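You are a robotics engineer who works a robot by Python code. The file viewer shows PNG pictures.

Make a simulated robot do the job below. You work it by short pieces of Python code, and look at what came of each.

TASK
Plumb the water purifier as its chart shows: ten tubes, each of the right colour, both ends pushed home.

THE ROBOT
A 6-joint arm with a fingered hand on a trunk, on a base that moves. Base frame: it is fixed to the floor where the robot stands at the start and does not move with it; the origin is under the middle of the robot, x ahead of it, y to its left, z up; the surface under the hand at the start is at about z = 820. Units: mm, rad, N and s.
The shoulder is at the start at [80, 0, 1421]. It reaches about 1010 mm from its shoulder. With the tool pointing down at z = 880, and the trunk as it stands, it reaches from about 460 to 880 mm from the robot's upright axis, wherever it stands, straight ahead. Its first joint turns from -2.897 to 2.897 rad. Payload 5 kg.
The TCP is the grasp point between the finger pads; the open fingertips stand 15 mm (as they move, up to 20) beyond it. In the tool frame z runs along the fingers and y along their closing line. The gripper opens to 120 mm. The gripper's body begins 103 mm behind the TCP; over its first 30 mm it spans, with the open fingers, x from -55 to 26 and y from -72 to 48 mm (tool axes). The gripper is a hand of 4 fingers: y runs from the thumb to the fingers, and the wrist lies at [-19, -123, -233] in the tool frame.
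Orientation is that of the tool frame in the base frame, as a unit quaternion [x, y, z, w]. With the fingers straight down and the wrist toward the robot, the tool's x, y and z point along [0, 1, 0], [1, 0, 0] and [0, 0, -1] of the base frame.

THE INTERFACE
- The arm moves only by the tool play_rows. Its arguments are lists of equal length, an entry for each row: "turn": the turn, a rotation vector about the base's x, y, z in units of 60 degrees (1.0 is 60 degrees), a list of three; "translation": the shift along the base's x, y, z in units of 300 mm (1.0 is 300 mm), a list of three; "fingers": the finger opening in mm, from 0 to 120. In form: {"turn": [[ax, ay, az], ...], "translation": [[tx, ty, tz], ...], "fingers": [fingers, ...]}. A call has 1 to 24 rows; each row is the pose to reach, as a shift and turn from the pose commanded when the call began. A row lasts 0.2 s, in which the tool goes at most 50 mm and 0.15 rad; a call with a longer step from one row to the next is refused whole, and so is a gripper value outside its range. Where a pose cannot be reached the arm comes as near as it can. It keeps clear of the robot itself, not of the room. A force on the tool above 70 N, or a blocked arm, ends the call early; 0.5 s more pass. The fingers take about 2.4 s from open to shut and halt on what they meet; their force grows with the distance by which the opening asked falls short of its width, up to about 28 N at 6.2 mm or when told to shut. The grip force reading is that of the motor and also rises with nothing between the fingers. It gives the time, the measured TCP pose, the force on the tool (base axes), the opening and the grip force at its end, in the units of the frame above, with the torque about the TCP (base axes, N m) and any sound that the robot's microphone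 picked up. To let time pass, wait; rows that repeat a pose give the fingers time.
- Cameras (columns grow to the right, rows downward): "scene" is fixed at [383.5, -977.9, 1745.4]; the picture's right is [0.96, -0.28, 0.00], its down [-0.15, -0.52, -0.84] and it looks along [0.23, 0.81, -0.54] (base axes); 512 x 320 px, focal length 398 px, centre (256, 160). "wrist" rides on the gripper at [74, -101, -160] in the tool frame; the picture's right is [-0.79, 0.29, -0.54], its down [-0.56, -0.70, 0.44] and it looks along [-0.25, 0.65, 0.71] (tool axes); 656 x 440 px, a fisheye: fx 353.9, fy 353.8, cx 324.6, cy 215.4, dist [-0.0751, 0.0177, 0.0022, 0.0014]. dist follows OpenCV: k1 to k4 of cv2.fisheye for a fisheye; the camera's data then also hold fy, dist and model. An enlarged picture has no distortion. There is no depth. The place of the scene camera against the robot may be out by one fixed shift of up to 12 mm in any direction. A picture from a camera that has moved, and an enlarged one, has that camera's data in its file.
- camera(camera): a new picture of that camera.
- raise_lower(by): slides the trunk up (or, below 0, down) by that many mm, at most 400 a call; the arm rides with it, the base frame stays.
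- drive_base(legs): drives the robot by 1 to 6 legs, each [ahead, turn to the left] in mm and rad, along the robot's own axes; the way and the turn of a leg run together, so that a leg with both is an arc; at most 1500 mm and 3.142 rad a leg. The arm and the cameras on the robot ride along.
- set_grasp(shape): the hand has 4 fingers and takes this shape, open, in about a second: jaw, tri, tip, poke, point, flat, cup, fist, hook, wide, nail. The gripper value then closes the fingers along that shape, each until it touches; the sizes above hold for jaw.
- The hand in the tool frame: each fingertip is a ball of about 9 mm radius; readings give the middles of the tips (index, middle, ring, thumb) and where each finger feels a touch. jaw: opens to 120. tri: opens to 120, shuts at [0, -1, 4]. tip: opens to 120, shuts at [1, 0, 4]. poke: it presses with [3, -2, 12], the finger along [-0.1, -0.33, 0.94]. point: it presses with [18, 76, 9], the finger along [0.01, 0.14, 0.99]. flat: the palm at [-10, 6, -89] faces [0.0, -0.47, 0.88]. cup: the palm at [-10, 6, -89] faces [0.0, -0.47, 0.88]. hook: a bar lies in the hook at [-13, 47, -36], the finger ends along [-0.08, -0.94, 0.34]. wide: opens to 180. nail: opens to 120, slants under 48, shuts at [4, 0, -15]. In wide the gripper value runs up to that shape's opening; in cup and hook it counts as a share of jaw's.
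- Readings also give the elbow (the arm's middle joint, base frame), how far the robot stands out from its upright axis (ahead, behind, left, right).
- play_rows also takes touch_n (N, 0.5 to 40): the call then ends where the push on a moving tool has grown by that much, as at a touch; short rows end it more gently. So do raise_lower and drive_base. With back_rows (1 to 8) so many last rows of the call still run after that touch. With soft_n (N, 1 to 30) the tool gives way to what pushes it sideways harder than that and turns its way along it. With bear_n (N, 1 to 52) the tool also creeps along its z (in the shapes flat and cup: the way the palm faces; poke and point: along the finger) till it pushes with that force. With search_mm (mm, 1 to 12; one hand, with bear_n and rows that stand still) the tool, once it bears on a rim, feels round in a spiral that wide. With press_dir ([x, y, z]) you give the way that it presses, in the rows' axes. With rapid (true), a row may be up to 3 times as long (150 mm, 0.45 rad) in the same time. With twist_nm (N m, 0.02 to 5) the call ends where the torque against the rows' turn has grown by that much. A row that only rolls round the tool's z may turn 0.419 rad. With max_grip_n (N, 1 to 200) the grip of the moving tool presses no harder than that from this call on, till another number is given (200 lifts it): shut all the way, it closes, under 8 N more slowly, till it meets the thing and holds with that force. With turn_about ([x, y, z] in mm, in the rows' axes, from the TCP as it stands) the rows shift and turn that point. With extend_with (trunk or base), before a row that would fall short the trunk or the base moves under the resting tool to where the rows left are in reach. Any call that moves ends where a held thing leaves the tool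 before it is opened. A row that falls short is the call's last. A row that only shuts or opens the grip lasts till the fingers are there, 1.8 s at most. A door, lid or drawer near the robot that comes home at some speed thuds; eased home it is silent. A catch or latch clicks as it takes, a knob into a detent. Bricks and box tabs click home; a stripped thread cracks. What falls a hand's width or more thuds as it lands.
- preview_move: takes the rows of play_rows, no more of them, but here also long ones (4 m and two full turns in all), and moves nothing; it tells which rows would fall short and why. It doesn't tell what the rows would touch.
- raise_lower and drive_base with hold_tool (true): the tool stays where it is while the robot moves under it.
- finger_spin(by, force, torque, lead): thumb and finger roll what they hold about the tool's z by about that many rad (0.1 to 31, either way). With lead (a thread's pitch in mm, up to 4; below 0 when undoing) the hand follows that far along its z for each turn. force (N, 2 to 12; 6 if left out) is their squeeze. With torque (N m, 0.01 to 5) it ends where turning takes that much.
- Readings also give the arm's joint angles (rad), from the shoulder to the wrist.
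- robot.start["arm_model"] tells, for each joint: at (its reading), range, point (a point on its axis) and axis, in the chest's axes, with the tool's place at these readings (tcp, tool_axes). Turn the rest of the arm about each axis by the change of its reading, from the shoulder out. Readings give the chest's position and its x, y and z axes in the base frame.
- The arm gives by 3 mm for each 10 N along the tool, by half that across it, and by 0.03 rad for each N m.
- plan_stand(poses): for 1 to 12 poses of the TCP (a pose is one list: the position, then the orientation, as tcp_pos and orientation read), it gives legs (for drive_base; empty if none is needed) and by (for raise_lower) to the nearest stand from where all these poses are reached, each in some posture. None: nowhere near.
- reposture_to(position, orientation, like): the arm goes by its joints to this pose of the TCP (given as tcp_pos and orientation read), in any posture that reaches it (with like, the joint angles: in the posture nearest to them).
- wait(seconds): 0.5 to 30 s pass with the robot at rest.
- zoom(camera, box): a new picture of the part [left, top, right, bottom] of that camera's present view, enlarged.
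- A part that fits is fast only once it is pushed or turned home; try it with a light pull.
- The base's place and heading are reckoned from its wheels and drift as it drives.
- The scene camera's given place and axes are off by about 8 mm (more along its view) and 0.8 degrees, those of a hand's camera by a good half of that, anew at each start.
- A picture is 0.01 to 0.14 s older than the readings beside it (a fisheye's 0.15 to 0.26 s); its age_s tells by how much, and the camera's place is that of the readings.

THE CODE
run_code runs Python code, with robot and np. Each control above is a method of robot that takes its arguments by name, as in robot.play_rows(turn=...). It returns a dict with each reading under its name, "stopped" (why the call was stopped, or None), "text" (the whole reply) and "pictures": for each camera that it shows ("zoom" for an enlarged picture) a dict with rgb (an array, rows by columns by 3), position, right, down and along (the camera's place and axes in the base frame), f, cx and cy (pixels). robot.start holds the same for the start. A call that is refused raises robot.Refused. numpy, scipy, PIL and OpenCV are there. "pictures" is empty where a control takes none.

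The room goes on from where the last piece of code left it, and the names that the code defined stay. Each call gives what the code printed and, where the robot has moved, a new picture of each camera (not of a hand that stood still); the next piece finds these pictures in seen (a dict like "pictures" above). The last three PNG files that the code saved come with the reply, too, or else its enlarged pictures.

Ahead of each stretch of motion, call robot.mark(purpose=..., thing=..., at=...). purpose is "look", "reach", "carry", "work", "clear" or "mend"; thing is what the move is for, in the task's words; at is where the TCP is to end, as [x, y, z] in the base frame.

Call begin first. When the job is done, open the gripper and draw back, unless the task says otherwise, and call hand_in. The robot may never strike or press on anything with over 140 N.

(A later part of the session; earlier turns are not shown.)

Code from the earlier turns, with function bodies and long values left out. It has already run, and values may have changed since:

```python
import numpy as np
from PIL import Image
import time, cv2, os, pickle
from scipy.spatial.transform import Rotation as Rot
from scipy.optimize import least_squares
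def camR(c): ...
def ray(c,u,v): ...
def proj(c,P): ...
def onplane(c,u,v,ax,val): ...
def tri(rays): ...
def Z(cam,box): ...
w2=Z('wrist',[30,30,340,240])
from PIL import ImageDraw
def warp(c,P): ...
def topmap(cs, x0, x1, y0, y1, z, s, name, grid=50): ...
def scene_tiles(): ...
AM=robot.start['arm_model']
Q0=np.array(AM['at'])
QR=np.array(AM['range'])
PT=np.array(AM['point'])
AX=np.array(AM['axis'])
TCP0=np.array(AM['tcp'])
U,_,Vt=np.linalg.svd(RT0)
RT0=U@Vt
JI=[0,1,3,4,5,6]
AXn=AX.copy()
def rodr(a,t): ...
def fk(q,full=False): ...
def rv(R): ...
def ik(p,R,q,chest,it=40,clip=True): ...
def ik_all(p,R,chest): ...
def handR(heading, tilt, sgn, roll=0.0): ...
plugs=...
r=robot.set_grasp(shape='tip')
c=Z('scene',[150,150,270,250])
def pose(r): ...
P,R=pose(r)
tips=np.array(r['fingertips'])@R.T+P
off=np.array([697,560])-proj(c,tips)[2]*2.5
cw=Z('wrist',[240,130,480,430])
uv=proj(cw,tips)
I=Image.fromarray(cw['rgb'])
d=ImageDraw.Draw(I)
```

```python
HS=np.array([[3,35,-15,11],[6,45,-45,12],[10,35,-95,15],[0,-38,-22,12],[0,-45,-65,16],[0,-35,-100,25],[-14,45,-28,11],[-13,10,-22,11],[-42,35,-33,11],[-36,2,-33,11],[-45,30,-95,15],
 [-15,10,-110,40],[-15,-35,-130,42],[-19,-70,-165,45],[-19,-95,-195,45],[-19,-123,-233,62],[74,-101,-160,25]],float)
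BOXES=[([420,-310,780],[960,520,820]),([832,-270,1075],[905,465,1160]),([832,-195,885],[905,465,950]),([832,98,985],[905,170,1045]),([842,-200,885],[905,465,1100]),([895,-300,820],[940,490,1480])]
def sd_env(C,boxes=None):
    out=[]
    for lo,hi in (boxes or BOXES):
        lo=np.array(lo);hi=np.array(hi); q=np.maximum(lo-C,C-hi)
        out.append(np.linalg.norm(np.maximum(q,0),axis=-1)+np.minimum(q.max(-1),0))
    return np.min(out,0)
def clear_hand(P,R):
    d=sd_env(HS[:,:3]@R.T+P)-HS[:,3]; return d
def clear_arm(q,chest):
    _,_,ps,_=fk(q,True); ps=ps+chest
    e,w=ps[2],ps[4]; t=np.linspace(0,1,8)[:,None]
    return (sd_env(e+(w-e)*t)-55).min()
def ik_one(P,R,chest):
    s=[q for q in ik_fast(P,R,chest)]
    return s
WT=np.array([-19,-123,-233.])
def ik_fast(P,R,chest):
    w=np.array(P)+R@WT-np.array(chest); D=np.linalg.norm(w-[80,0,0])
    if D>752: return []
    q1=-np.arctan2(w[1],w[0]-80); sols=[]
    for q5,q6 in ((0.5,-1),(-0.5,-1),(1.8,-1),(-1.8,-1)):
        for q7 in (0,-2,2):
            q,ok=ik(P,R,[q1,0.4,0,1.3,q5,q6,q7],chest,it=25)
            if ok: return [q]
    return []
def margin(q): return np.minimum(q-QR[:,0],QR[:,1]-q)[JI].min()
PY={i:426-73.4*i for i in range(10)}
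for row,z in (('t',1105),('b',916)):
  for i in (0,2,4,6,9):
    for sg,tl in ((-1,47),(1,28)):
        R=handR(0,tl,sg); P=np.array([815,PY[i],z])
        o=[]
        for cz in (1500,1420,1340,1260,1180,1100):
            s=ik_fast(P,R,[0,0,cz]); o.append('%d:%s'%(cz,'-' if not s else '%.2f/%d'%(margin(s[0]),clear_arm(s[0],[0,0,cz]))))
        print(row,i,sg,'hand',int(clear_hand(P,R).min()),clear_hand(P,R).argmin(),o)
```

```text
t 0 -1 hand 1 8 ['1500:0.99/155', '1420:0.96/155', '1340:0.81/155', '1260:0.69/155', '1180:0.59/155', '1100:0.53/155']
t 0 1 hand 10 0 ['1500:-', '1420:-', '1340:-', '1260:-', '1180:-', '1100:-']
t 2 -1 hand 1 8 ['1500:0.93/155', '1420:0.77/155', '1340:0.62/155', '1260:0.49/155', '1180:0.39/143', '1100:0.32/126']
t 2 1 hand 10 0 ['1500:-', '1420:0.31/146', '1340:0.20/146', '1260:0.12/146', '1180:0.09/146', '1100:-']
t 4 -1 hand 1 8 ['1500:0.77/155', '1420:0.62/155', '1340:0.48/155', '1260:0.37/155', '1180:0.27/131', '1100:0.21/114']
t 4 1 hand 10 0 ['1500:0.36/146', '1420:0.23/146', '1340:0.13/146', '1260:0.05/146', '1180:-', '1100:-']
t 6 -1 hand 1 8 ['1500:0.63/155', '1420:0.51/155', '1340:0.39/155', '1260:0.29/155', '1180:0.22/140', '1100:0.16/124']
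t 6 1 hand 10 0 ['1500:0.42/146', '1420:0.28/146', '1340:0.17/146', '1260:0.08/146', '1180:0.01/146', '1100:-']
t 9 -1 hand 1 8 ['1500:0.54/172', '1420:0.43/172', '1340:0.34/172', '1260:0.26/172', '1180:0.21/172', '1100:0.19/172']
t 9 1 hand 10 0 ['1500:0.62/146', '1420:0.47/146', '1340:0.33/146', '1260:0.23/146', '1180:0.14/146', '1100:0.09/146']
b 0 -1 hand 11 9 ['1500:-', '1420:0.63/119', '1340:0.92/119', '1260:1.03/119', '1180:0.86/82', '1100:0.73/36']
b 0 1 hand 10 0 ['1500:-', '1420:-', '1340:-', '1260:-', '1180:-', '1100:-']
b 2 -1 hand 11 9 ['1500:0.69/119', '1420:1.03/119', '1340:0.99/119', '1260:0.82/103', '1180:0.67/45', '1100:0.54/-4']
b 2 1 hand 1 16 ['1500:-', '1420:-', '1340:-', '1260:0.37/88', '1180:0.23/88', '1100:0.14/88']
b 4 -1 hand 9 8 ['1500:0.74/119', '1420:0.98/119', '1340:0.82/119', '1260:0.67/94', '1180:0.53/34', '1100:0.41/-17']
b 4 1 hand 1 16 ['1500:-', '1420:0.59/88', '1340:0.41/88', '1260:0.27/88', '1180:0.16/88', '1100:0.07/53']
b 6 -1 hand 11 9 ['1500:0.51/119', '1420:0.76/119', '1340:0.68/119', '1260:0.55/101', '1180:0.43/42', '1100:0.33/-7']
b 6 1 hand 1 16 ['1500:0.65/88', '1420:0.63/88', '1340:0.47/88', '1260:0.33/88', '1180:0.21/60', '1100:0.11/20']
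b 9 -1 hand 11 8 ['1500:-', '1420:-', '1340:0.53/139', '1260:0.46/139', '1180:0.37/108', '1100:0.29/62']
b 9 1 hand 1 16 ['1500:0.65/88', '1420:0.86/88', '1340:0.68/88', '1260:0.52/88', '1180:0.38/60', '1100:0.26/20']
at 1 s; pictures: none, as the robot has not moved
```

```python
for n,(x,y,h) in plugs.items():
    for sg,tl in ((-1,47),(1,28),(1,12)):
        R=handR(h,tl,sg); P=np.array([x,y,830.])-R@[0,0,4]
        o=[]
        for cz in (1500,1420,1340,1260,1180):
            s=ik_fast(P,R,[0,0,cz]); o.append('%d:%s'%(cz,'-' if not s else '%.2f/%d'%(margin(s[0]),clear_arm(s[0],[0,0,cz]))))
        print(n,sg,tl,'hand',int(clear_hand(P,R)[10:].min()),10+clear_hand(P,R)[10:].argmin(),o)
```

```text
WR1 -1 47 hand -10 15 ['1500:-', '1420:-', '1340:-', '1260:-', '1180:-']
WR1 1 28 hand 46 15 ['1500:-', '1420:-', '1340:-', '1260:-', '1180:-']
WR1 1 12 hand 78 11 ['1500:-', '1420:-', '1340:-', '1260:-', '1180:-']
WR2 -1 47 hand -10 15 ['1500:-', '1420:-', '1340:-', '1260:-', '1180:-']
WR2 1 28 hand 61 10 ['1500:-', '1420:-', '1340:-', '1260:-', '1180:-']
WR2 1 12 hand 78 11 ['1500:-', '1420:-', '1340:-', '1260:0.06/114', '1180:-']
RF1 -1 47 hand 42 16 ['1500:0.55/130', '1420:0.42/130', '1340:0.29/112', '1260:0.18/80', '1180:0.07/44']
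RF1 1 28 hand 61 10 ['1500:-', '1420:-', '1340:-', '1260:-', '1180:-']
RF1 1 12 hand 78 11 ['1500:0.07/144', '1420:-', '1340:-', '1260:-', '1180:-']
RF2 -1 47 hand 42 16 ['1500:0.81/130', '1420:0.67/130', '1340:0.53/110', '1260:0.40/77', '1180:0.26/37']
RF2 1 28 hand 61 10 ['1500:-', '1420:-', '1340:-', '1260:-', '1180:-']
RF2 1 12 hand 78 11 ['1500:-', '1420:-', '1340:-', '1260:-', '1180:-']
BF1 -1 47 hand 42 16 ['1500:-', '1420:-', '1340:-', '1260:-', '1180:-']
BF1 1 28 hand 61 10 ['1500:0.87/155', '1420:0.69/154', '1340:0.51/141', '1260:0.31/116', '1180:0.12/80']
BF1 1 12 hand 78 11 ['1500:0.89/182', '1420:0.66/180', '1340:0.47/164', '1260:0.30/135', '1180:0.05/91']
BF2 -1 47 hand 42 16 ['1500:-', '1420:-', '1340:-', '1260:-', '1180:-']
BF2 1 28 hand 61 10 ['1500:0.67/155', '1420:0.50/152', '1340:0.33/134', '1260:0.16/105', '1180:0.00/68']
BF2 1 12 hand 78 11 ['1500:0.82/182', '1420:0.62/178', '1340:0.41/161', '1260:0.20/130', '1180:-']
WA1 -1 47 hand 11 15 ['1500:-', '1420:-', '1340:-', '1260:0.01/18', '1180:-']
WA1 1 28 hand -53 15 ['1500:-', '1420:-', '1340:-', '1260:-', '1180:-']
WA1 1 12 hand -5 15 ['1500:-', '1420:-', '1340:-', '1260:-', '1180:-']
WA2 -1 47 hand 42 16 ['1500:-', '1420:-', '1340:0.30/92', '1260:0.18/92', '1180:0.08/42']
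WA2 1 28 hand -72 15 ['1500:-', '1420:-', '1340:-', '1260:-', '1180:-']
WA2 1 12 hand -37 15 ['1500:-', '1420:-', '1340:-', '1260:-', '1180:-']
WB1 -1 47 hand 36 10 ['1500:0.71/130', '1420:1.10/130', '1340:1.02/114', '1260:0.84/67', '1180:0.67/18']
WB1 1 28 hand -76 15 ['1500:-', '1420:-', '1340:-', '1260:-', '1180:-']
WB1 1 12 hand -87 15 ['1500:-', '1420:-', '1340:-', '1260:-', '1180:-']
WB2 -1 47 hand 42 16 ['1500:0.69/130', '1420:0.95/130', '1340:0.80/115', '1260:0.65/67', '1180:0.51/18']
WB2 1 28 hand -69 15 ['1500:-', '1420:-', '1340:-', '1260:-', '1180:-']
WB2 1 12 hand -64 15 ['1500:-', '1420:-', '1340:-', '1260:-', '1180:-']
BP1 -1 47 hand -88 15 ['1500:-', '1420:-', '1340:-', '1260:-', '1180:-']
BP1 1 28 hand 48 11 ['1500:0.79/155', '1420:1.02/155', '1340:0.81/127', '1260:0.63/75', '1180:0.45/23']
BP1 1 12 hand 52 11 ['1500:0.95/165', '1420:0.98/165', '1340:0.76/136', '1260:0.56/84', '1180:0.37/28']
BP2 -1 47 hand -73 15 ['1500:-', '1420:-', '1340:-', '1260:-', '1180:-']
BP2 1 28 hand 61 10 ['1500:0.88/155', '1420:1.01/155', '1340:0.81/125', '1260:0.62/74', '1180:0.44/26']
BP2 1 12 hand 65 11 ['1500:1.01/179', '1420:0.97/179', '1340:0.75/135', '1260:0.54/84', '1180:0.35/30']
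RP1 -1 47 hand -91 15 ['1500:-', '1420:-', '1340:-', '1260:-', '1180:-']
RP1 1 28 hand 61 10 ['1500:-', '1420:0.67/108', '1340:0.49/108', '1260:0.34/87', '1180:0.20/31']
RP1 1 12 hand 78 11 ['1500:0.85/145', '1420:0.73/145', '1340:0.54/139', '1260:0.36/83', '1180:0.20/29']
RP2 -1 47 hand -48 15 ['1500:-', '1420:-', '1340:-', '1260:-', '1180:-']
RP2 1 28 hand 61 10 ['1500:0.65/145', '1420:0.49/145', '1340:0.32/131', '1260:0.18/79', '1180:0.05/23']
RP2 1 12 hand 78 11 ['1500:0.77/182', '1420:0.57/178', '1340:0.39/133', '1260:0.22/82', '1180:0.06/30']
WL1 -1 47 hand 42 16 ['1500:0.62/130', '1420:1.05/130', '1340:1.11/117', '1260:0.92/70', '1180:0.74/21']
WL1 1 28 hand 51 16 ['1500:-', '1420:-', '1340:0.38/132', '1260:0.30/132', '1180:0.16/94']
WL1 1 12 hand 1 16 ['1500:-', '1420:-', '1340:-', '1260:-', '1180:0.13/67']
WL2 -1 47 hand 42 16 ['1500:0.47/130', '1420:0.97/130', '1340:1.18/122', '1260:0.98/73', '1180:0.80/25']
WL2 1 28 hand 41 16 ['1500:-', '1420:-', '1340:-', '1260:0.33/121', '1180:0.21/121']
WL2 1 12 hand -7 16 ['1500:-', '1420:-', '1340:-', '1260:-', '1180:-']
WL3 -1 47 hand 42 16 ['1500:0.63/130', '1420:0.98/130', '1340:1.02/116', '1260:0.84/73', '1180:0.66/29']
WL3 1 28 hand 61 10 ['1500:-', '1420:0.35/155', '1340:0.43/155', '1260:0.27/128', '1180:0.14/82']
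WL3 1 12 hand 78 11 ['1500:-', '1420:-', '1340:0.40/173', '1260:0.18/173', '1180:0.03/120']
WL4 -1 47 hand 42 16 ['1500:0.64/130', '1420:1.04/130', '1340:1.07/119', '1260:0.89/77', '1180:0.71/32']
WL4 1 28 hand 61 10 ['1500:-', '1420:-', '1340:0.47/155', '1260:0.29/143', '1180:0.15/98']
WL4 1 12 hand 78 11 ['1500:-', '1420:-', '1340:-', '1260:0.26/179', '1180:0.08/149']
BL1 -1 47 hand 42 16 ['1500:-', '1420:-', '1340:-', '1260:-', '1180:-']
BL1 1 28 hand 61 10 ['1500:-', '1420:0.40/124', '1340:0.32/124', '1260:0.16/114', '1180:0.04/56']
BL1 1 12 hand 78 11 ['1500:0.64/179', '1420:0.55/179', '1340:0.37/153', '1260:0.21/100', '1180:0.07/48']
BL2 -1 47 hand 45 16 ['1500:-', '1420:-', '1340:-', '1260:-', '1180:-']
BL2 1 28 hand 61 10 ['1500:-', '1420:-', '1340:0.39/123', '1260:0.22/123', '1180:0.09/72']
BL2 1 12 hand 78 11 ['1500:0.32/178', '1420:0.60/178', '1340:0.41/163', '1260:0.25/110', '1180:0.11/58']
at 1 s; pictures: none, as the robot has not moved
```

```python
def zoom_at(cam,P,half,cur=None):
    c0=cur or robot.camera(camera=cam)['pictures'][cam]
    u,v=proj(c0,P)[0]; H,W=c0['rgb'].shape[:2]
    u=np.clip(u,half,W-half); v=np.clip(v,half*0.62,H-half*0.62) if cam=='scene' else np.clip(v,half,H-half)
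    hv=half*0.62 if cam=='scene' else half
    return Z(cam,[round(u-half),round(v-hv),round(u+half),round(v+hv)])
cw=robot.camera(camera='wrist')['pictures']['wrist']
a=zoom_at('wrist',[836,-160,1105],20,cw); b=zoom_at('wrist',[515,85,828],40,cw); c=zoom_at('wrist',[600,-80,828],50,cw)
print(a['f'],b['f'],c['f'],a['cx'],a['cy'])
Image.fromarray(np.hstack([a['rgb'],b['rgb'],c['rgb']])).save('a.png')
```

```text
2447.2 1243.3 2042.1 -1121.9 1972.2
at 1 s; pictures: a.png
```

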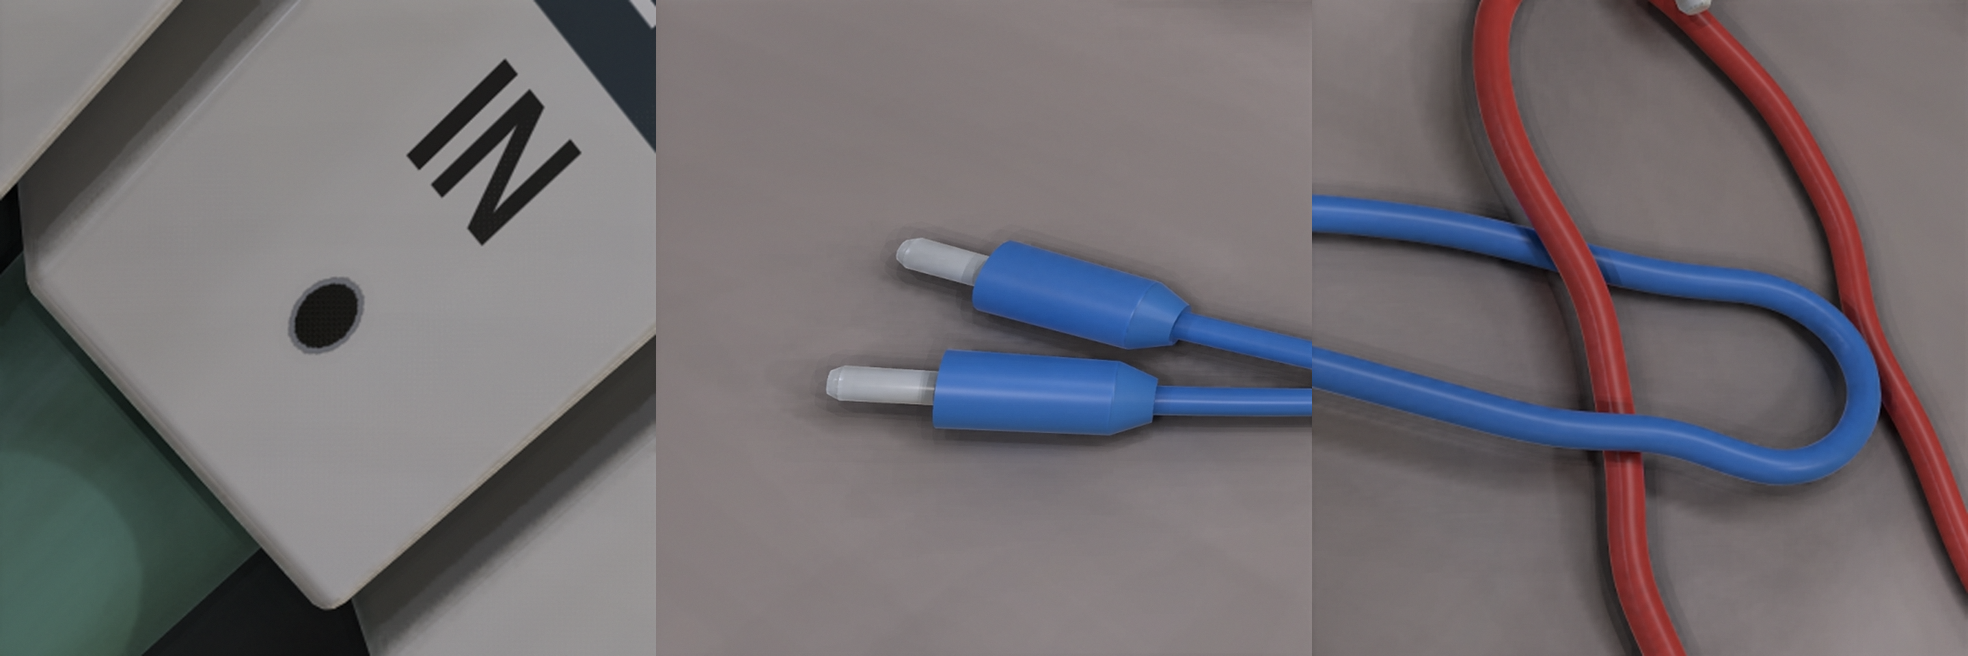

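```python
PORTS=['t%d'%i for i in range(10)]+['b%d'%i for i in range(9)]+['m4']
G=dict(x=833.,y=133.,z=1010.,dy=73.4,dz=95.,yaw=0.)
def port(n,g=None):
    g=g or G; i=int(n[1]); s=(4-i)*g['dy']
    return np.array([g['x']-s*np.sin(g['yaw']),g['y']+s*np.cos(g['yaw']),g['z']+{'t':1,'m':0,'b':-1}[n[0]]*g['dz']])
CAL={'wrist':np.zeros(6),'scene':np.zeros(6)}
def fix(c,cam,cal=None):
    k=CAL[cam] if cal is None else cal
    Rc=camR(c); U,_,Vt=np.linalg.svd(Rc); Rc=U@Vt
    Rn=Rc@Rot.from_rotvec(k[3:]).as_matrix()
    d=dict(c); d['position']=np.array(c['position'])+Rc@k[:3]; d['right'],d['down'],d['along']=Rn.T
    return d
def meta(c): return {k:v for k,v in c.items() if k!='rgb'}
def facepatch(c,P,half=14,s=8):
    a=np.arange(-half,half+1e-6,1/s)
    Pp=np.stack([np.full((len(a),len(a)),P[0]),P[1]-np.repeat(a[None],len(a),0),P[2]-np.repeat(a[:,None],len(a),1)],-1)
    im,ok=warp(c,Pp); return im,ok,Pp
def find_hole(c,cam,P,half=14,s=8):
    cf=fix(c,cam); im,ok,Pp=facepatch(cf,P,half,s)
    g=cv2.GaussianBlur(im.astype(np.float32).mean(2),(0,0),1.5)
    bg=np.percentile(g[ok],70) if ok.any() else 0; lo=np.percentile(g[ok],2) if ok.any() else 0
    m=((g<lo+0.45*(bg-lo))&ok).astype(np.uint8)
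    n,lab,stt,cen=cv2.connectedComponentsWithStats(m); best=None
    for k in range(1,n):
        x,y,w,h,A=stt[k]; D=2*np.sqrt(A/np.pi)/s
        if x==0 or y==0 or x+w>=m.shape[1] or y+h>=m.shape[0]: continue
        if not ok[max(y-4,0):y+h+4,max(x-4,0):x+w+4].all(): continue
        if 5.5<D<11 and 0.78<w/h<1.28 and A/(w*h)>0.72:
            dd=np.hypot(*(cen[k]-m.shape[0]/2))
            if best is None or dd<best[0]: best=(dd,k,D)
    if best is None: return None,im
    k=best[1]; p=np.array([P[0],P[1]+half-cen[k][0]/s,P[2]+half-cen[k][1]/s])
    im=im.copy(); cv2.circle(im,(int(cen[k][0]),int(cen[k][1])),3,(255,0,0),-1)
    return (proj(cf,p)[0],p,best[2]),im
OBS=[]; VIEW=[0]
def see_ports(cam,names=PORTS,half=14,save=None,keep=True,maxd=2500):
    c0=fix(robot.camera(camera=cam)['pictures'][cam],cam); H,W=c0['rgb'].shape[:2]; ims=[]; res={}
    VIEW[0]+=1
    for n in names:
        P=port(n); q=(P-c0['position'])
        if q@c0['along']<0.3*np.linalg.norm(q) or np.linalg.norm(q)>maxd: continue
        u,v=proj(c0,P)[0]
        if not(3<u<W-3 and 3<v<H-3): continue
        hw=max(20,c0['f']*(half+4)/np.linalg.norm(q))
        c=zoom_at(cam,P,hw,c0); o,im=find_hole(c,cam,P,half)
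        im=cv2.putText(cv2.resize(im,(150,150)),n,(3,14),0,0.5,(255,255,0)); ims.append(im)
        if o is not None:
            res[n]=np.r_[o[1]-P,o[2]]
            if keep: OBS.append(dict(cam=cam,n=n,c=meta(c),uv=o[0],view=VIEW[0]))
    if save and ims:
        while len(ims)%10: ims.append(np.zeros_like(ims[0]))
        Image.fromarray(np.vstack([np.hstack(ims[i:i+10]) for i in range(0,len(ims),10)])).save(save)
    return res
for k,v in see_ports('wrist',half=16,save='a.png').items(): print(k,v)
for k,v in see_ports('scene',half=20,save='b.png').items(): print(k,v)
```

```text
t8 [0.   3.53 3.62 7.31]
t9 [0.   4.05 3.31 7.31]
b5 [0.   3.26 4.52 7.4 ]
b6 [0.   3.52 4.24 7.41]
b7 [0.   3.81 3.99 7.43]
b8 [0.   4.14 3.72 7.41]
t0 [0.   1.16 9.91 7.97]
t1 [0.   0.54 9.13 7.98]
t2 [ 0.   -0.44  8.44  7.93]
t3 [ 0.   -1.41  7.72  7.67]
t4 [ 0.   -2.3   6.92  7.26]
t5 [ 0.   -3.37  6.17  7.84]
t6 [ 0.   -4.52  5.37  7.77]
t7 [ 0.   -5.75  4.59  7.3 ]
t8 [ 0.   -7.1   3.77  7.8 ]
t9 [ 0.   -8.56  2.97  7.78]
b0 [0.   6.9  2.32 7.97]
b1 [0.   6.12 1.33 7.84]
b2 [0.   4.95 0.49 7.77]
b3 [ 0.    3.66 -0.33  7.75]
b4 [ 0.    2.64 -1.33  7.79]
b5 [ 0.    1.21 -2.19  7.76]
b6 [ 0.   -0.18 -3.15  7.82]
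b7 [ 0.   -1.72 -4.07  7.73]
b8 [ 0.   -3.32 -5.03  7.74]
m4 [0.   0.18 2.96 7.27]
at 1 s; pictures: a.png, b.png
```

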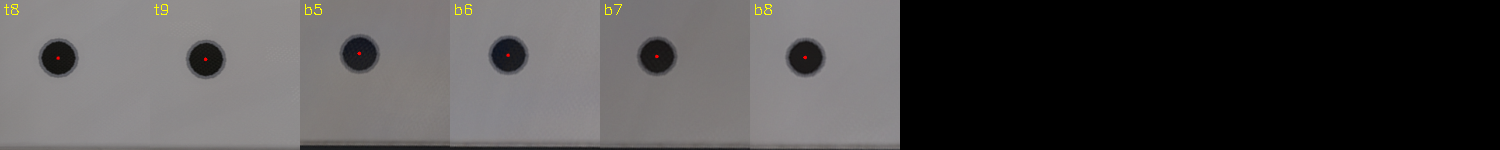

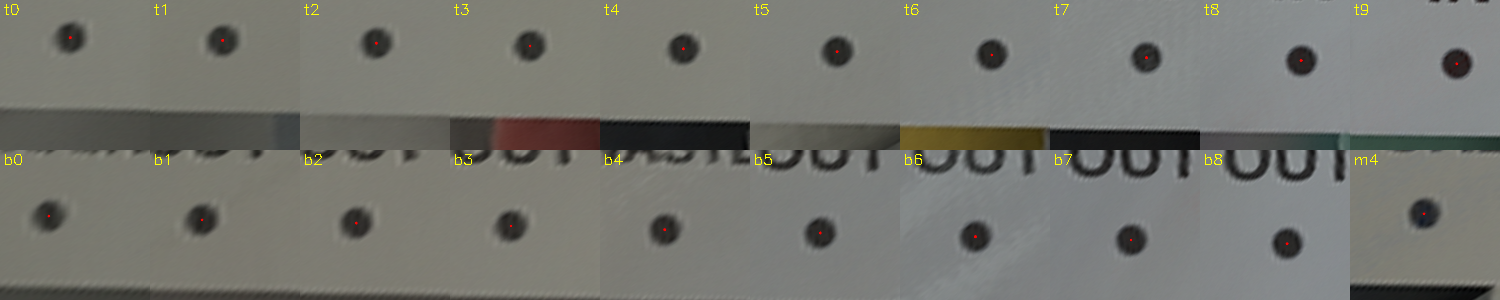

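```python
from scipy.spatial.transform import Slerp
from scipy.interpolate import PchipInterpolator, CubicSpline
ST={'r':r}
def upd(r):
    ST['r']=r; return r
def cur(): return pose(ST['r'])
def brief(r=None):
    r=r or ST['r']
    print('t',r['time'],'stop',r['stopped'],'tcp',r['tcp_pos'],'F',r['wrist_force'],'T',r['ft_torque'],'gap',r['finger_gap'],'grip',r['grasp_force'],'q',np.round(np.array(r['joint angles'])[JI],2),'chest',r['chest position'][2])
    known=('time:','tcp_pos','orientation','wrist_force','ft_torque','finger_gap','grasp_force','shape','joint angles','elbow','trunk travel','robot x','stands out','chest ')
    for l in r['text'].split('\n'):
        if not l.startswith(known): print('   ',l)
def mkpath(wps,v=45.,w=0.135,start=None,blend=0.5,ease=True):
    # wps: list of (P,R[,speed factor]); corners are rounded
    P0,R0=start or cur(); Ps=[P0]+[np.array(a[0],float) for a in wps]; Rs=[R0]+[a[1] for a in wps]; sp=[a[2] if len(a)>2 else 1. for a in wps]
    dur=[max(np.linalg.norm(Ps[i+1]-Ps[i])/v,np.linalg.norm(rv(Rs[i+1]@Rs[i].T))/w,0.05)/sp[i] for i in range(len(wps))]
    T=np.r_[0,np.cumsum(dur)]; sl=Slerp(T,Rot.from_matrix(np.array(Rs))); Ps=np.array(Ps)
    hw=0.9 if ease else 0.; n=max(1,int(np.ceil(T[-1]+2*hw-1e-6))); out=[]
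    for k in range(1,n+1):
        t=-hw+(T[-1]+2*hw)*k/n; ts=np.clip(t+np.linspace(-hw,hw,9),0,T[-1])
        out.append((np.array([np.interp(ts,T,Ps[:,j]).mean() for j in range(3)]),sl(ts).mean().as_matrix()))
    return out
def rows(path,fing,start=None):
    P0,R0=start or cur()
    f=list(fing) if hasattr(fing,'__len__') else [fing]*len(path)
    return dict(turn=[(rv(R@R0.T)/(np.pi/3)).tolist() for P,R in path],translation=[((P-P0)/300).tolist() for P,R in path],fingers=[float(x) for x in f])
def check(path,q=None,chest=None,verbose=True):
    q=np.array(ST['r']['joint angles'] if q is None else q); chest=np.array(ST['r']['chest position'] if chest is None else chest)
    mm=9;ch=999;ca=999;jump=0;bad=[];s6=9;wh=None
    for k,(P,R) in enumerate(path):
        q2,ok=ik(P,R,q,chest,it=60)
        if not ok: bad.append(k)
        jump=max(jump,np.abs(q2-q).max()); q=q2; mm=min(mm,margin(q)); d=clear_hand(P,R)
        if d.min()<ch: ch=d.min(); wh=(k,int(d.argmin()))
        ca=min(ca,clear_arm(q,chest)); s6=min(s6,abs(q[5]))
    if verbose: print('rows',len(path),'bad',bad,'margin %.2f jump %.2f |q6|min %.2f hand %.0f'%(mm,jump,s6,ch),wh,'arm %.0f'%ca,'qend',q[JI])
    return dict(ok=not bad,mm=mm,jump=jump,ch=ch,ca=ca,q=q,s6=s6)
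def play(path,fing,**kw):
    f=list(fing) if hasattr(fing,'__len__') else [fing]*len(path)
    for i in range(0,len(path),24):
        r=upd(robot.play_rows(**rows(path[i:i+24],f[i:i+24]),**kw))
        if r['stopped']: break
    return r
PC=np.array([0.5,0,4.])   # pinch centre in the tool frame
Rg=handR(-5,47,-1); 
mid=(np.array([610,90,985.]),handR(-45,30,-1)); hov=(np.array([735,281,900.]),Rg)
p1=mkpath([mid]); a=check(p1); p2=mkpath([hov],start=mid); check(p2,q=a['q'])
print(robot.preview_move(**rows(p1+p2,30))['text'] if len(p1+p2)<=24 else len(p1+p2))
```

```text
rows 9 bad [] margin 0.34 jump 0.10 |q6|min 1.42 hand 162 (0, 0) arm 250 qend [-0.2   0.12  2.11  0.   -1.42 -0.77]
rows 8 bad [] margin 0.48 jump 0.16 |q6|min 0.83 hand 77 (7, 0) arm 188 qend [-0.34  0.35  1.4   0.43 -0.83 -1.57]
every row is in reach
fingertips at the last pose, as now bent (base frame): [[743.0, 345.0, 896.0], [706.0, 280.0, 943.0], [711.0, 274.0, 967.0], [730.0, 212.0, 898.0]]
at 1 s; pictures: scene, wrist
```

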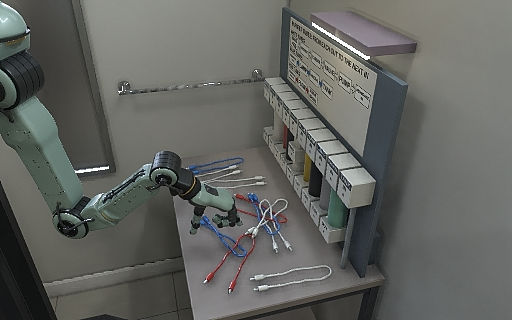

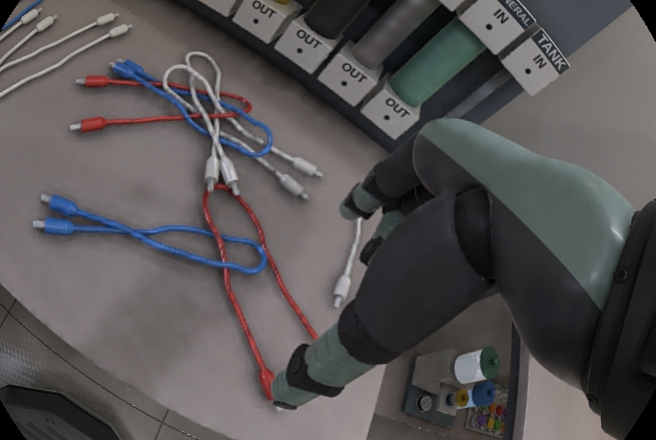

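```python
robot.mark(purpose='reach',thing='white tube end',at=[735,281,900])
r=play(p1,np.linspace(110,60,len(p1))); brief()
for k,v in see_ports('wrist',half=16,save='a.png').items(): print(k,v)
r=play(mkpath([hov]),np.linspace(55,26,len(mkpath([hov])))); brief()
for k,v in see_ports('wrist',half=16,save='b.png').items(): print(k,v)
```

```text
t 3.2 stop None tcp [608.2, 90.3, 983.6] F [-0.1, 0.2, 0.3] T [-0.03, 0.02, -0.01] gap 64.0 grip 5.5 q [-0.2   0.11  2.11  0.   -1.41 -0.77] chest 1420.4
    fingertips: [[0.9, 39.1, 4.8], [-12.1, -4.2, -56.4], [-33.7, -8.2, -65.5], [0.3, -43.2, 4.1]]
    joints allow a turn about the tool's z of: [2.269, -1.047]
t 5.4 stop None tcp [737.3, 282.1, 902.3] F [-0.1, -0.7, 0.4] T [0.0, -0.01, -0.04] gap 25.7 grip 0.2 q [-0.34  0.35  1.4   0.42 -0.83 -1.56] chest 1420.4
    fingertips: [[3.6, 14.5, 3.2], [-11.0, -4.7, -57.9], [-32.4, -7.6, -66.9], [1.6, -13.8, 0.4]]
    joints allow a turn about the tool's z of: [0.524, -2.443]
at 5 s; pictures: scene, wrist, a.png, b.png
```

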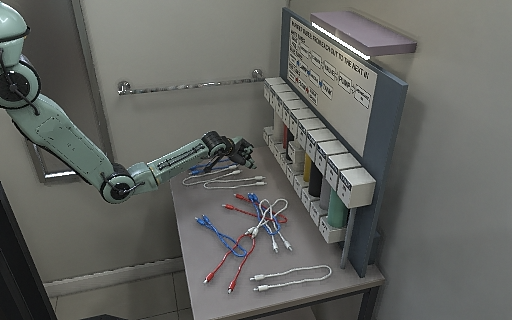

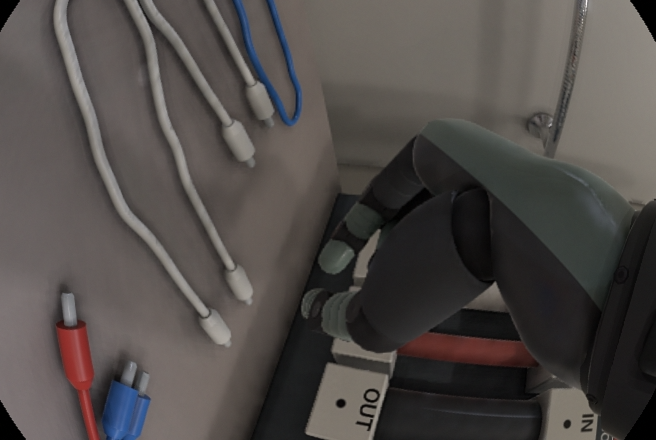

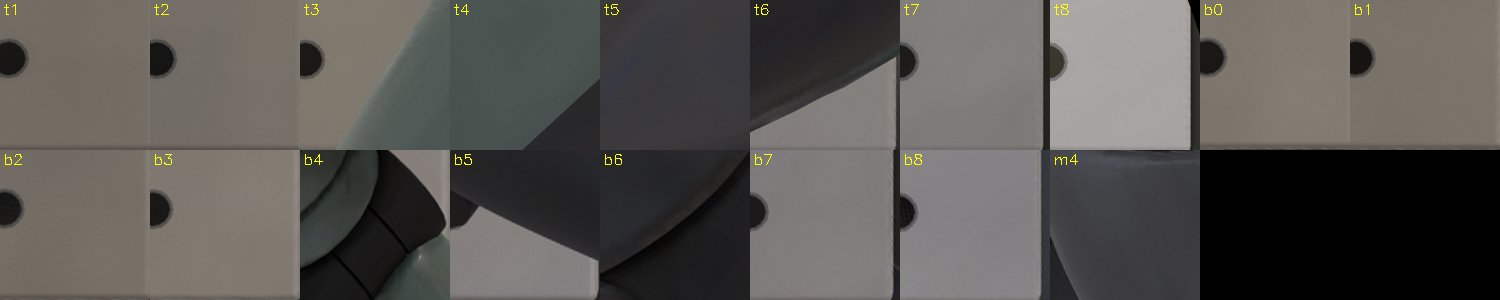

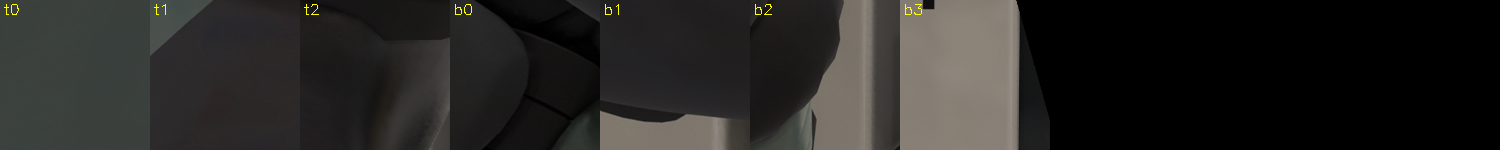

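```python
rr=robot.camera(camera='wrist'); print(rr['text'][:400]); print(rr.keys())
fs=sorted(os.listdir('pics')); print(len(fs),fs[-70:])
```

```text
taken
dict_keys(['stopped', 'text', 'taken', 'pictures'])
202 ['064_zoom.json', '064_zoom.png', '065_zoom.json', '065_zoom.png', '066_zoom.json', '066_zoom.png', '068_scene.json', '068_scene.png', '068_wrist.json', '068_wrist.png', '070_wrist.json', '070_wrist.png', '071_zoom.json', '071_zoom.png', '072_zoom.json', '072_zoom.png', '073_zoom.json', '073_zoom.png', '074_zoom.json', '074_zoom.png', '075_zoom.json', '075_zoom.png', '076_zoom.json', '076_zoom.png', '077_zoom.json', '077_zoom.png', '078_zoom.json', '078_zoom.png', '079_zoom.json', '079_zoom.png', '080_zoom.json', '080_zoom.png', '081_zoom.json', '081_zoom.png', '082_zoom.json', '082_zoom.png', '083_zoom.json', '083_zoom.png', '084_zoom.json', '084_zoom.png', '085_zoom.json', '085_zoom.png', '086_zoom.json', '086_zoom.png', '087_zoom.json', '087_zoom.png', '088_zoom.json', '088_zoom.png', '090_wrist.json', '090_wrist.png', '091_zoom.json', '091_zoom.png', '092_zoom.json', '092_zoom.png', '093_zoom.json', '093_zoom.png', '094_zoom.json', '094_zoom.png', '095_zoom.json', '095_zoom.png', '096_zoom.json', '096_zoom.png', '097_zoom.json', '097_zoom.png', '098_scene.json', '098_scene.png', '098_wrist.json', '098_wrist.png', '099_wrist.json', '099_wrist.png']
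at 5 s; pictures: none, as the robot has not moved
```

```python
import json
def load(nm):
    j=json.load(open('pics/%s.json'%nm)); j={k:(np.array(v) if isinstance(v,list) else v) for k,v in j.items()}
    j['rgb']=np.array(Image.open('pics/%s.png'%nm).convert('RGB')); return j
print(meta(load('071_zoom'))); print(meta(load('068_wrist'))['position'],meta(load('070_wrist'))['position'])
names='t1 t2 t3 t4 t5 t6 t7 t8 b0 b1 b2 b3 b4 b5 b6 b7 b8 m4'.split()
VIEW[0]+=1
for k,n in enumerate(names):
    c=load('%03d_zoom'%(71+k)); o,im=find_hole(c,'wrist',port(n)+[0,15,3],8)
    if o: print(n,o[1]-port(n),o[2]); OBS.append(dict(cam='wrist',n=n,c=meta(c),uv=o[0],view=VIEW[0]))
print(see_ports('wrist',names=['b3','t3'],half=30,save='a.png'))
```

```text
{'position': array([ 436.6,  120.4, 1085.7]), 'right': array([ 0.49, -0.08,  0.87]), 'down': array([ 0.01, -0.99, -0.1 ]), 'along': array([ 0.87,  0.05, -0.49]), 'f': 2447.2, 'cx': -1050.9, 'cy': 1977.7, 'age_s': 0.174}
[ 423.3  -49.7 1138.2] [ 436.6  120.4 1085.7]
t1 [ 0.   14.23  3.52] 7.354779825620746
t2 [ 0.   14.61  3.4 ] 7.345306372654072
t3 [ 0.   14.99  3.29] 7.349367919203119
t7 [ 0.   16.34  2.88] 7.362890226716466
t8 [ 0.   16.61  2.76] 7.3979325527964575
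b0 [ 0.   14.55  3.75] 7.373690218185787
b1 [ 0.   14.89  3.59] 7.361539113717345
b2 [ 0.   15.15  3.5 ] 7.366942078931822
b3 [ 0.   15.43  3.36] 7.380432187426504
b7 [ 0.   16.36  2.81] 7.399277020331919
b8 [ 0.   16.52  2.7 ] 7.3398874811952375
{'b3': array([ 0.  , 22.71, -1.37,  7.27])}
at 5 s; pictures: a.png
```

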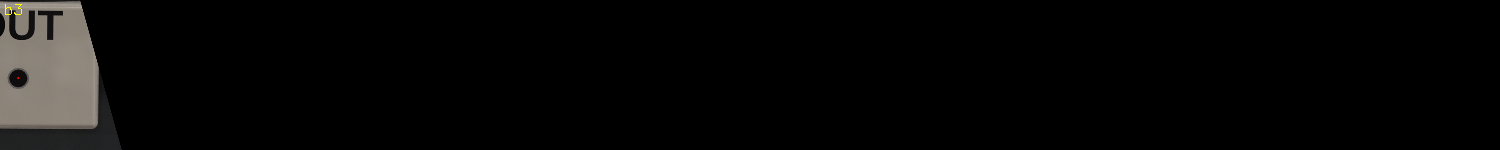

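```python
for nm in ('068_wrist','070_wrist','090_wrist','098_wrist','099_wrist'):
    c=load(nm); print(nm,c['position'],c['along'],c['age_s'])
a,b=load('090_wrist'),load('099_wrist'); print(np.abs(a['rgb'].astype(float)-b['rgb']).mean())
print(see_ports('wrist',names=['t3'],half=30))
GK=['x','y','z','dy','dz','yaw']
def bundle(obs=None,vs=0.5,verbose=True,apply=True):
    obs=obs or OBS; views=sorted(set(o['view'] for o in obs if o['cam']=='wrist')); vi={v:i for i,v in enumerate(views)}
    def un(x): return dict(zip(GK,x[:6])),{'wrist':x[6:12],'scene':x[12:18]},x[18:].reshape(-1,6)
    def res(x,ret=False):
        g,cal,V=un(x); out=[]
        for o in obs:
            k=cal[o['cam']]+(V[vi[o['view']]] if o['cam']=='wrist' else 0)
            p,d=ray(fix(o['c'],o['cam'],k),*o['uv']); P=port(o['n'],g); e=np.cross(P-p,d); out.append(e/0.15)
        if ret: return np.array(out)*0.15
        return np.r_[np.ravel(out),x[6:9]/5,x[9:12]/0.008,x[12:15]/12,x[15:18]/0.014,(V[:,:3]/vs).ravel(),(V[:,3:]/(vs*0.002)).ravel()]
    x0=np.r_[[G[k] for k in GK],CAL['wrist'],CAL['scene'],np.zeros(6*len(views))]
    s=least_squares(res,x0,x_scale='jac'); g,cal,V=un(s.x)
    cov=np.linalg.inv(s.jac.T@s.jac); sd=np.sqrt(np.diag(cov))
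    if verbose:
        print({k:round(v,4) for k,v in g.items()},'sd',sd[:5]); 
        for k in cal: print(k,cal[k][:3],np.degrees(cal[k][3:]))
        print('sd wrist',sd[6:9],np.degrees(sd[9:12]),'cost',2*s.cost,'n',len(obs),'maxres',np.abs(res(s.x,True)).max())
        print(np.c_[V[:,:3],np.degrees(V[:,3:])])
    if apply: G.update(g); CAL.update(cal)
bundle(apply=False)
```

```text
068_wrist [ 423.3  -49.7 1138.2] [ 0.65 -0.25 -0.71] 0.181
070_wrist [ 436.6  120.4 1085.7] [ 0.87  0.05 -0.49] 0.174
090_wrist [561.2 195.6 957.4] [ 0.75  0.59 -0.3 ] 0.201
098_wrist [561.2 195.6 957.4] [ 0.75  0.59 -0.3 ] 0.201
099_wrist [561.2 195.6 957.4] [ 0.75  0.59 -0.3 ] 0.201
6.070654332963784
{}
{'x': np.float64(844.044), 'y': np.float64(147.9057), 'z': np.float64(1008.8602), 'dy': np.float64(76.4149), 'dz': np.float64(99.2349), 'yaw': np.float64(0.0032)} sd [3.38 2.3  2.8  0.42 0.54]
wrist [-5.16  3.73 -5.19] [ 0.15  0.16 -0.2 ]
scene [ 6.79 -6.9  -3.88] [-0.12 -0.07 -0.66]
sd wrist [2.12 1.25 2.65] [0.16 0.07 0.11] cost 6.298436517507772 n 38 maxres 0.05226433791648333
[[-0.02  0.05 -0.03 -0.    0.01 -0.01]
 [-0.05 -0.14  0.06  0.02 -0.01  0.  ]
 [ 0.02  0.13 -0.08 -0.01  0.   -0.  ]]
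at 5 s; pictures: none, as the robot has not moved
```

```python
bundle(verbose=False); print(see_ports('wrist',names=['t3','t2'],half=12)); bundle()
from scipy.ndimage import map_coordinates
from scipy.spatial import ConvexHull
PD=dict(rs=3.2,Ls=15.,R=7.3,L1=26.,L2=32.,rc=4.2)
def basis(a):
    t=np.array([0,0,1.]) if abs(a[2])<0.9 else np.array([1.,0,0]); u=np.cross(a,t);u/=np.linalg.norm(u); return u,np.cross(a,u)
def sil(c,F,a,D=None):
    # silhouette samples: (s,r,phi) params, image normals. F = centre of the sleeve's front, a = stem direction
    D=D or PD; u,w=basis(a); ph=np.linspace(0,2*np.pi,72,endpoint=False); out=[]
    parts=[[('0','R'),('L1','R'),('L2','rc')],[('0','rs'),('Ls1','rs'),('Ls','rt')]]
    hulls=[]
    for part in parts:
        prm=[(s,r,p) for s,r in part for p in ph]; X=pts3(prm,F,a,D); uv=proj(c,X); h=ConvexHull(uv); hulls.append((prm,uv,h))
    for k,(prm,uv,h) in enumerate(hulls):
        v=h.vertices; oh=hulls[1-k][2]; step=c['f']/np.linalg.norm(F-c['position'])*1.0; acc=0
        for i in range(len(v)):
            A,B=uv[v[i]],uv[v[(i+1)%len(v)]]; L=np.linalg.norm(B-A); n=np.array([(B-A)[1],-(B-A)[0]])/max(L,1e-9)
            t=step-acc
            while t<L:
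                p=A+(B-A)*t/L
                if (oh.equations[:,:2]@p+oh.equations[:,2]).max()>0.4*step: out.append((prm[v[i]],prm[v[(i+1)%len(v)]],t/L,n,k))
                t+=step
            acc=L-(t-step)
    return out
def pts3(prm,F,a,D,uw=None):
    u,w=uw or basis(a); S={'0':0,'L1':-D['L1'],'L2':-D['L2'],'Ls':D['Ls'],'Ls1':D['Ls']-1.2}; Rr=dict(R=D['R'],rc=D['rc'],rs=D['rs'],rt=D['rs']-1.0)
    s=np.array([S[p[0]] for p in prm]); r=np.array([Rr[p[1]] for p in prm]); ph=np.array([p[2] for p in prm])
    return F+s[:,None]*a+r[:,None]*(np.cos(ph)[:,None]*u+np.sin(ph)[:,None]*w)
def siluv(c,S,F,a,D):
    A=pts3([s[0] for s in S],F,a,D);B=pts3([s[1] for s in S],F,a,D);t=np.array([s[2] for s in S])[:,None]
    return proj(c,A*(1-t)+B*t)
def dirv(h,e): h,e=np.radians(h),np.radians(e); return np.array([np.cos(e)*np.cos(h),np.cos(e)*np.sin(h),np.sin(e)])
def fit_plug(cs,x0,sig,wins=(3,2,1.2,0.8,0.6),dims=(),masks=None,wts=None,extra=None):
    # x=(Fx,Fy,Fz,heading,elev); sig = prior sd
    x0=np.array(x0,float); x=np.r_[x0,[PD[k] for k in dims]]; wts=wts or [1]*len(cs)
    ims=[cv2.GaussianBlur(cv2.cvtColor(c['rgb'],cv2.COLOR_RGB2LAB).astype(np.float32),(0,0),1.2) for c in cs]
    def un(x): D=dict(PD);D.update(zip(dims,x[5:])); return x[:3],dirv(x[3],x[4]),D
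    for win in wins:
        F,a,D=un(x); data=[]
        for j,(c,im) in enumerate(zip(cs,ims)):
            S=sil(c,F,a,D); uv=siluv(c,S,F,a,D); N=np.array([s[3] for s in S]); k=c['f']/((F-c['position'])@c['along'])
            ts=np.arange(-win*k-2,win*k+2.1,0.5); Q=uv[:,None]+ts[None,:,None]*N[:,None]
            pr=np.stack([map_coordinates(im[...,ch],[Q[...,1],Q[...,0]],order=1,mode='nearest') for ch in range(3)],-1)
            g=np.linalg.norm((pr[:,4:]-pr[:,:-4])*[1,1.5,1.5],axis=-1); tt=ts[2:-2]
            i=(g*np.exp(-0.5*(tt/(1.2*win*k))**2)).argmax(1); st=g[np.arange(len(i)),i]
            wt=np.clip((st-2.5)/6,0,1)*(i>0)*(i<len(tt)-1)*wts[j]
            H,W=im.shape[:2]; wt*=(uv[:,0]>2)&(uv[:,0]<W-3)&(uv[:,1]>2)&(uv[:,1]<H-3)
            if masks and masks[j] is not None: wt*=~masks[j][np.clip(uv[:,1].astype(int),0,H-1),np.clip(uv[:,0].astype(int),0,W-1)]
            data.append((c,S,uv+tt[i][:,None]*N,N,wt,k))
        def res(x):
            F,a,D=un(x); o=[((siluv(c,S,F,a,D)-T)*N).sum(1)/k*wt/0.25 for c,S,T,N,wt,k in data]
            o=np.concatenate(o); sc=max(win/1.5,0.7); o=np.sign(o)*sc*np.sqrt(np.log1p((o/sc)**2))
            return np.r_[o,(x[:5]-x0)/sig,extra(F,a) if extra else []]
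        s=least_squares(res,x,diff_step=None,x_scale=1.0); x=s.x
    F,a,D=un(x); q=[]
    for c,S,T,N,wt,k in data:
        e=np.abs(((siluv(c,S,F,a,D)-T)*N).sum(1)/k); q.append(round(float(((e<0.3)&(wt>0.2*wt.max())).mean()),2))
    return x,q,np.sqrt(np.diag(np.linalg.pinv(s.jac.T@s.jac)))
def draw_plug(c,x,half=32,size=560,D=None,col=(0,255,0)):
    F,a=np.array(x[:3],float),dirv(x[3],x[4]); S=sil(c,F,a,D); uv=siluv(c,S,F,a,D or PD)
    m=proj(c,F-8*a)[0]; k=c['f']/np.linalg.norm(F-c['position']); sc=size/(2*half*k)
    M=np.array([[sc,0,size/2-sc*m[0]],[0,sc,size/2-sc*m[1]]]); im=cv2.warpAffine(c['rgb'],M,(size,size),flags=cv2.INTER_CUBIC)
    for p in uv@M[:,:2].T+M[:,2]: cv2.circle(im,(int(round(p[0])),int(round(p[1]))),1,col,-1)
    return im
def shot(cam,P,half=38):
    c0=fix(robot.camera(camera=cam)['pictures'][cam],cam)
    hw=max(30 if cam=='scene' else 25,c0['f']*half/np.linalg.norm(np.array(P)-c0['position']))
    return fix(zoom_at(cam,P,hw,c0),cam)
ws=[fix(Z('wrist',b),'wrist') for b in ([30,0,330,300],[30,200,270,440])]
ss=[fix(c,'scene') for c in scene_tiles()]
topmap(ws,520,900,100,500,820,2.2,'a.png'); topmap(ss,380,900,-400,600,820,1.4,'b.png');
```

```text
{'t3': array([ 0.  , -1.32, -0.02,  7.7 ])}
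{'x': np.float64(844.5634), 'y': np.float64(148.3755), 'z': np.float64(1007.9471), 'dy': np.float64(76.3628), 'dz': np.float64(99.1682), 'yaw': np.float64(0.0039)} sd [2.06 1.94 2.73 0.24 0.31]
wrist [-5.58  3.47 -3.95] [ 0.18  0.14 -0.23]
scene [ 8.01 -6.43 -1.99] [-0.12 -0.1  -0.68]
sd wrist [2.05 0.95 2.49] [0.15 0.07 0.1 ] cost 8.6168595425058 n 39 maxres 0.052027144870052666
[[-0.04  0.   -0.01 -0.    0.01 -0.01]
 [-0.02 -0.03 -0.    0.01  0.    0.02]
 [-0.1   0.43 -0.25 -0.03 -0.    0.  ]
 [ 0.1  -0.37  0.23  0.02 -0.01 -0.02]]
at 5 s; pictures: a.png, b.png
```

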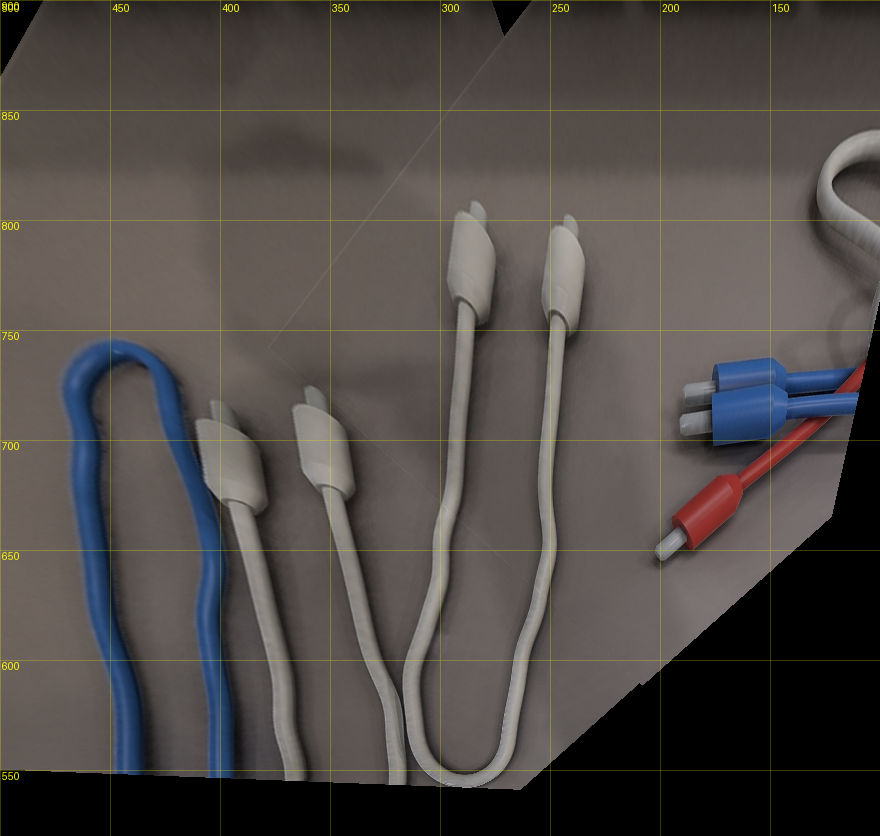

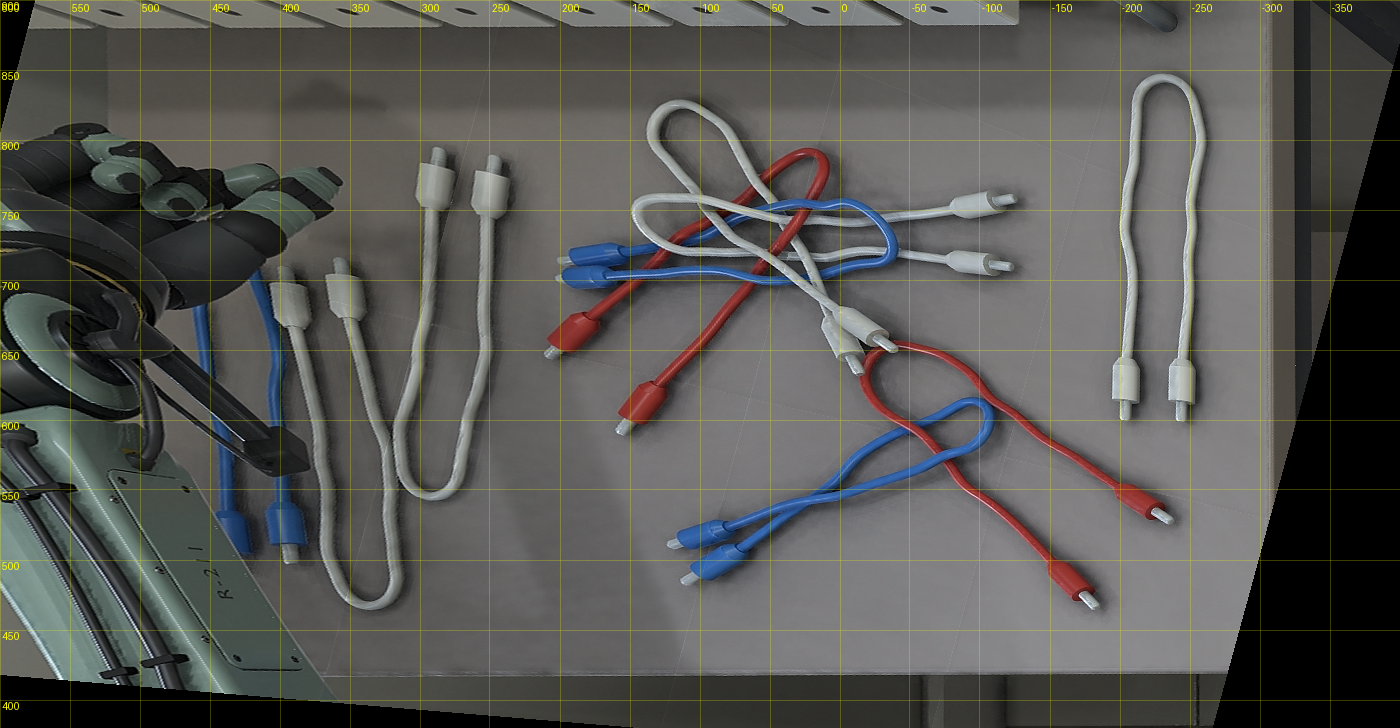

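```python
def revview():
    keys={}
    for o in OBS:
        k=(o['cam'],)+tuple(np.round(o['c']['position'],1)); o['view']=keys.setdefault(k,len(keys))
    VIEW[0]=len(keys)+1
revview(); bundle()
P_=[655,190,825]
cA=shot('wrist',P_); cB=shot('scene',P_); cC=fix(w2,'wrist')
print(tri([ray(cC,211,277),ray(cA,*proj(cA,[646,201,820])[0])]))
x0=[655,189,825,138,0]
Image.fromarray(np.hstack([draw_plug(c,x0) for c in (cA,cB,cC)])).save('a.png')
x,q,sd=fit_plug([cA],x0,[5,5,0.1,10,0.1],wins=(5,3,2,1,0.7,0.5),dims=('R','L1','L2','Ls','rs','rc')); print(x,q,sd)
D=dict(PD);D.update(zip(('R','L1','L2','Ls','rs','rc'),x[5:]))
Image.fromarray(np.hstack([draw_plug(c,x,D=D) for c in (cA,cB,cC)])).save('b.png')
```

```text
{'x': np.float64(845.5257), 'y': np.float64(150.8843), 'z': np.float64(1007.4603), 'dy': np.float64(76.451), 'dz': np.float64(99.2891), 'yaw': np.float64(0.0087)} sd [2.03 1.71 2.77 0.24 0.31]
wrist [-5.47  2.86 -2.96] [ 0.38  0.03 -0.43]
scene [13.87 -7.17 -1.66] [-0.12 -0.33 -0.83]
sd wrist [2.05 0.79 2.57] [0.14 0.06 0.08] cost 19.52197757924264 n 39 maxres 0.19667548622373232
[[-0.11 -0.05  0.2  -0.02  0.01 -0.01]
 [ 0.05  0.05 -0.28  0.04  0.05  0.09]
 [-0.    0.03  0.05 -0.02 -0.06 -0.08]]
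(array([642.28, 200.36, 827.35]), [np.float64(0.8689910725306017), np.float64(0.8689910725307601)])
[656.49 188.16 825.   132.08  -0.     7.45  20.97  27.14  17.51   3.16   4.73] [0.96] [0.12 0.1  0.1  0.1  0.1  0.02 0.24 0.19 0.17 0.03 0.13]
at 5 s; pictures: a.png, b.png
```

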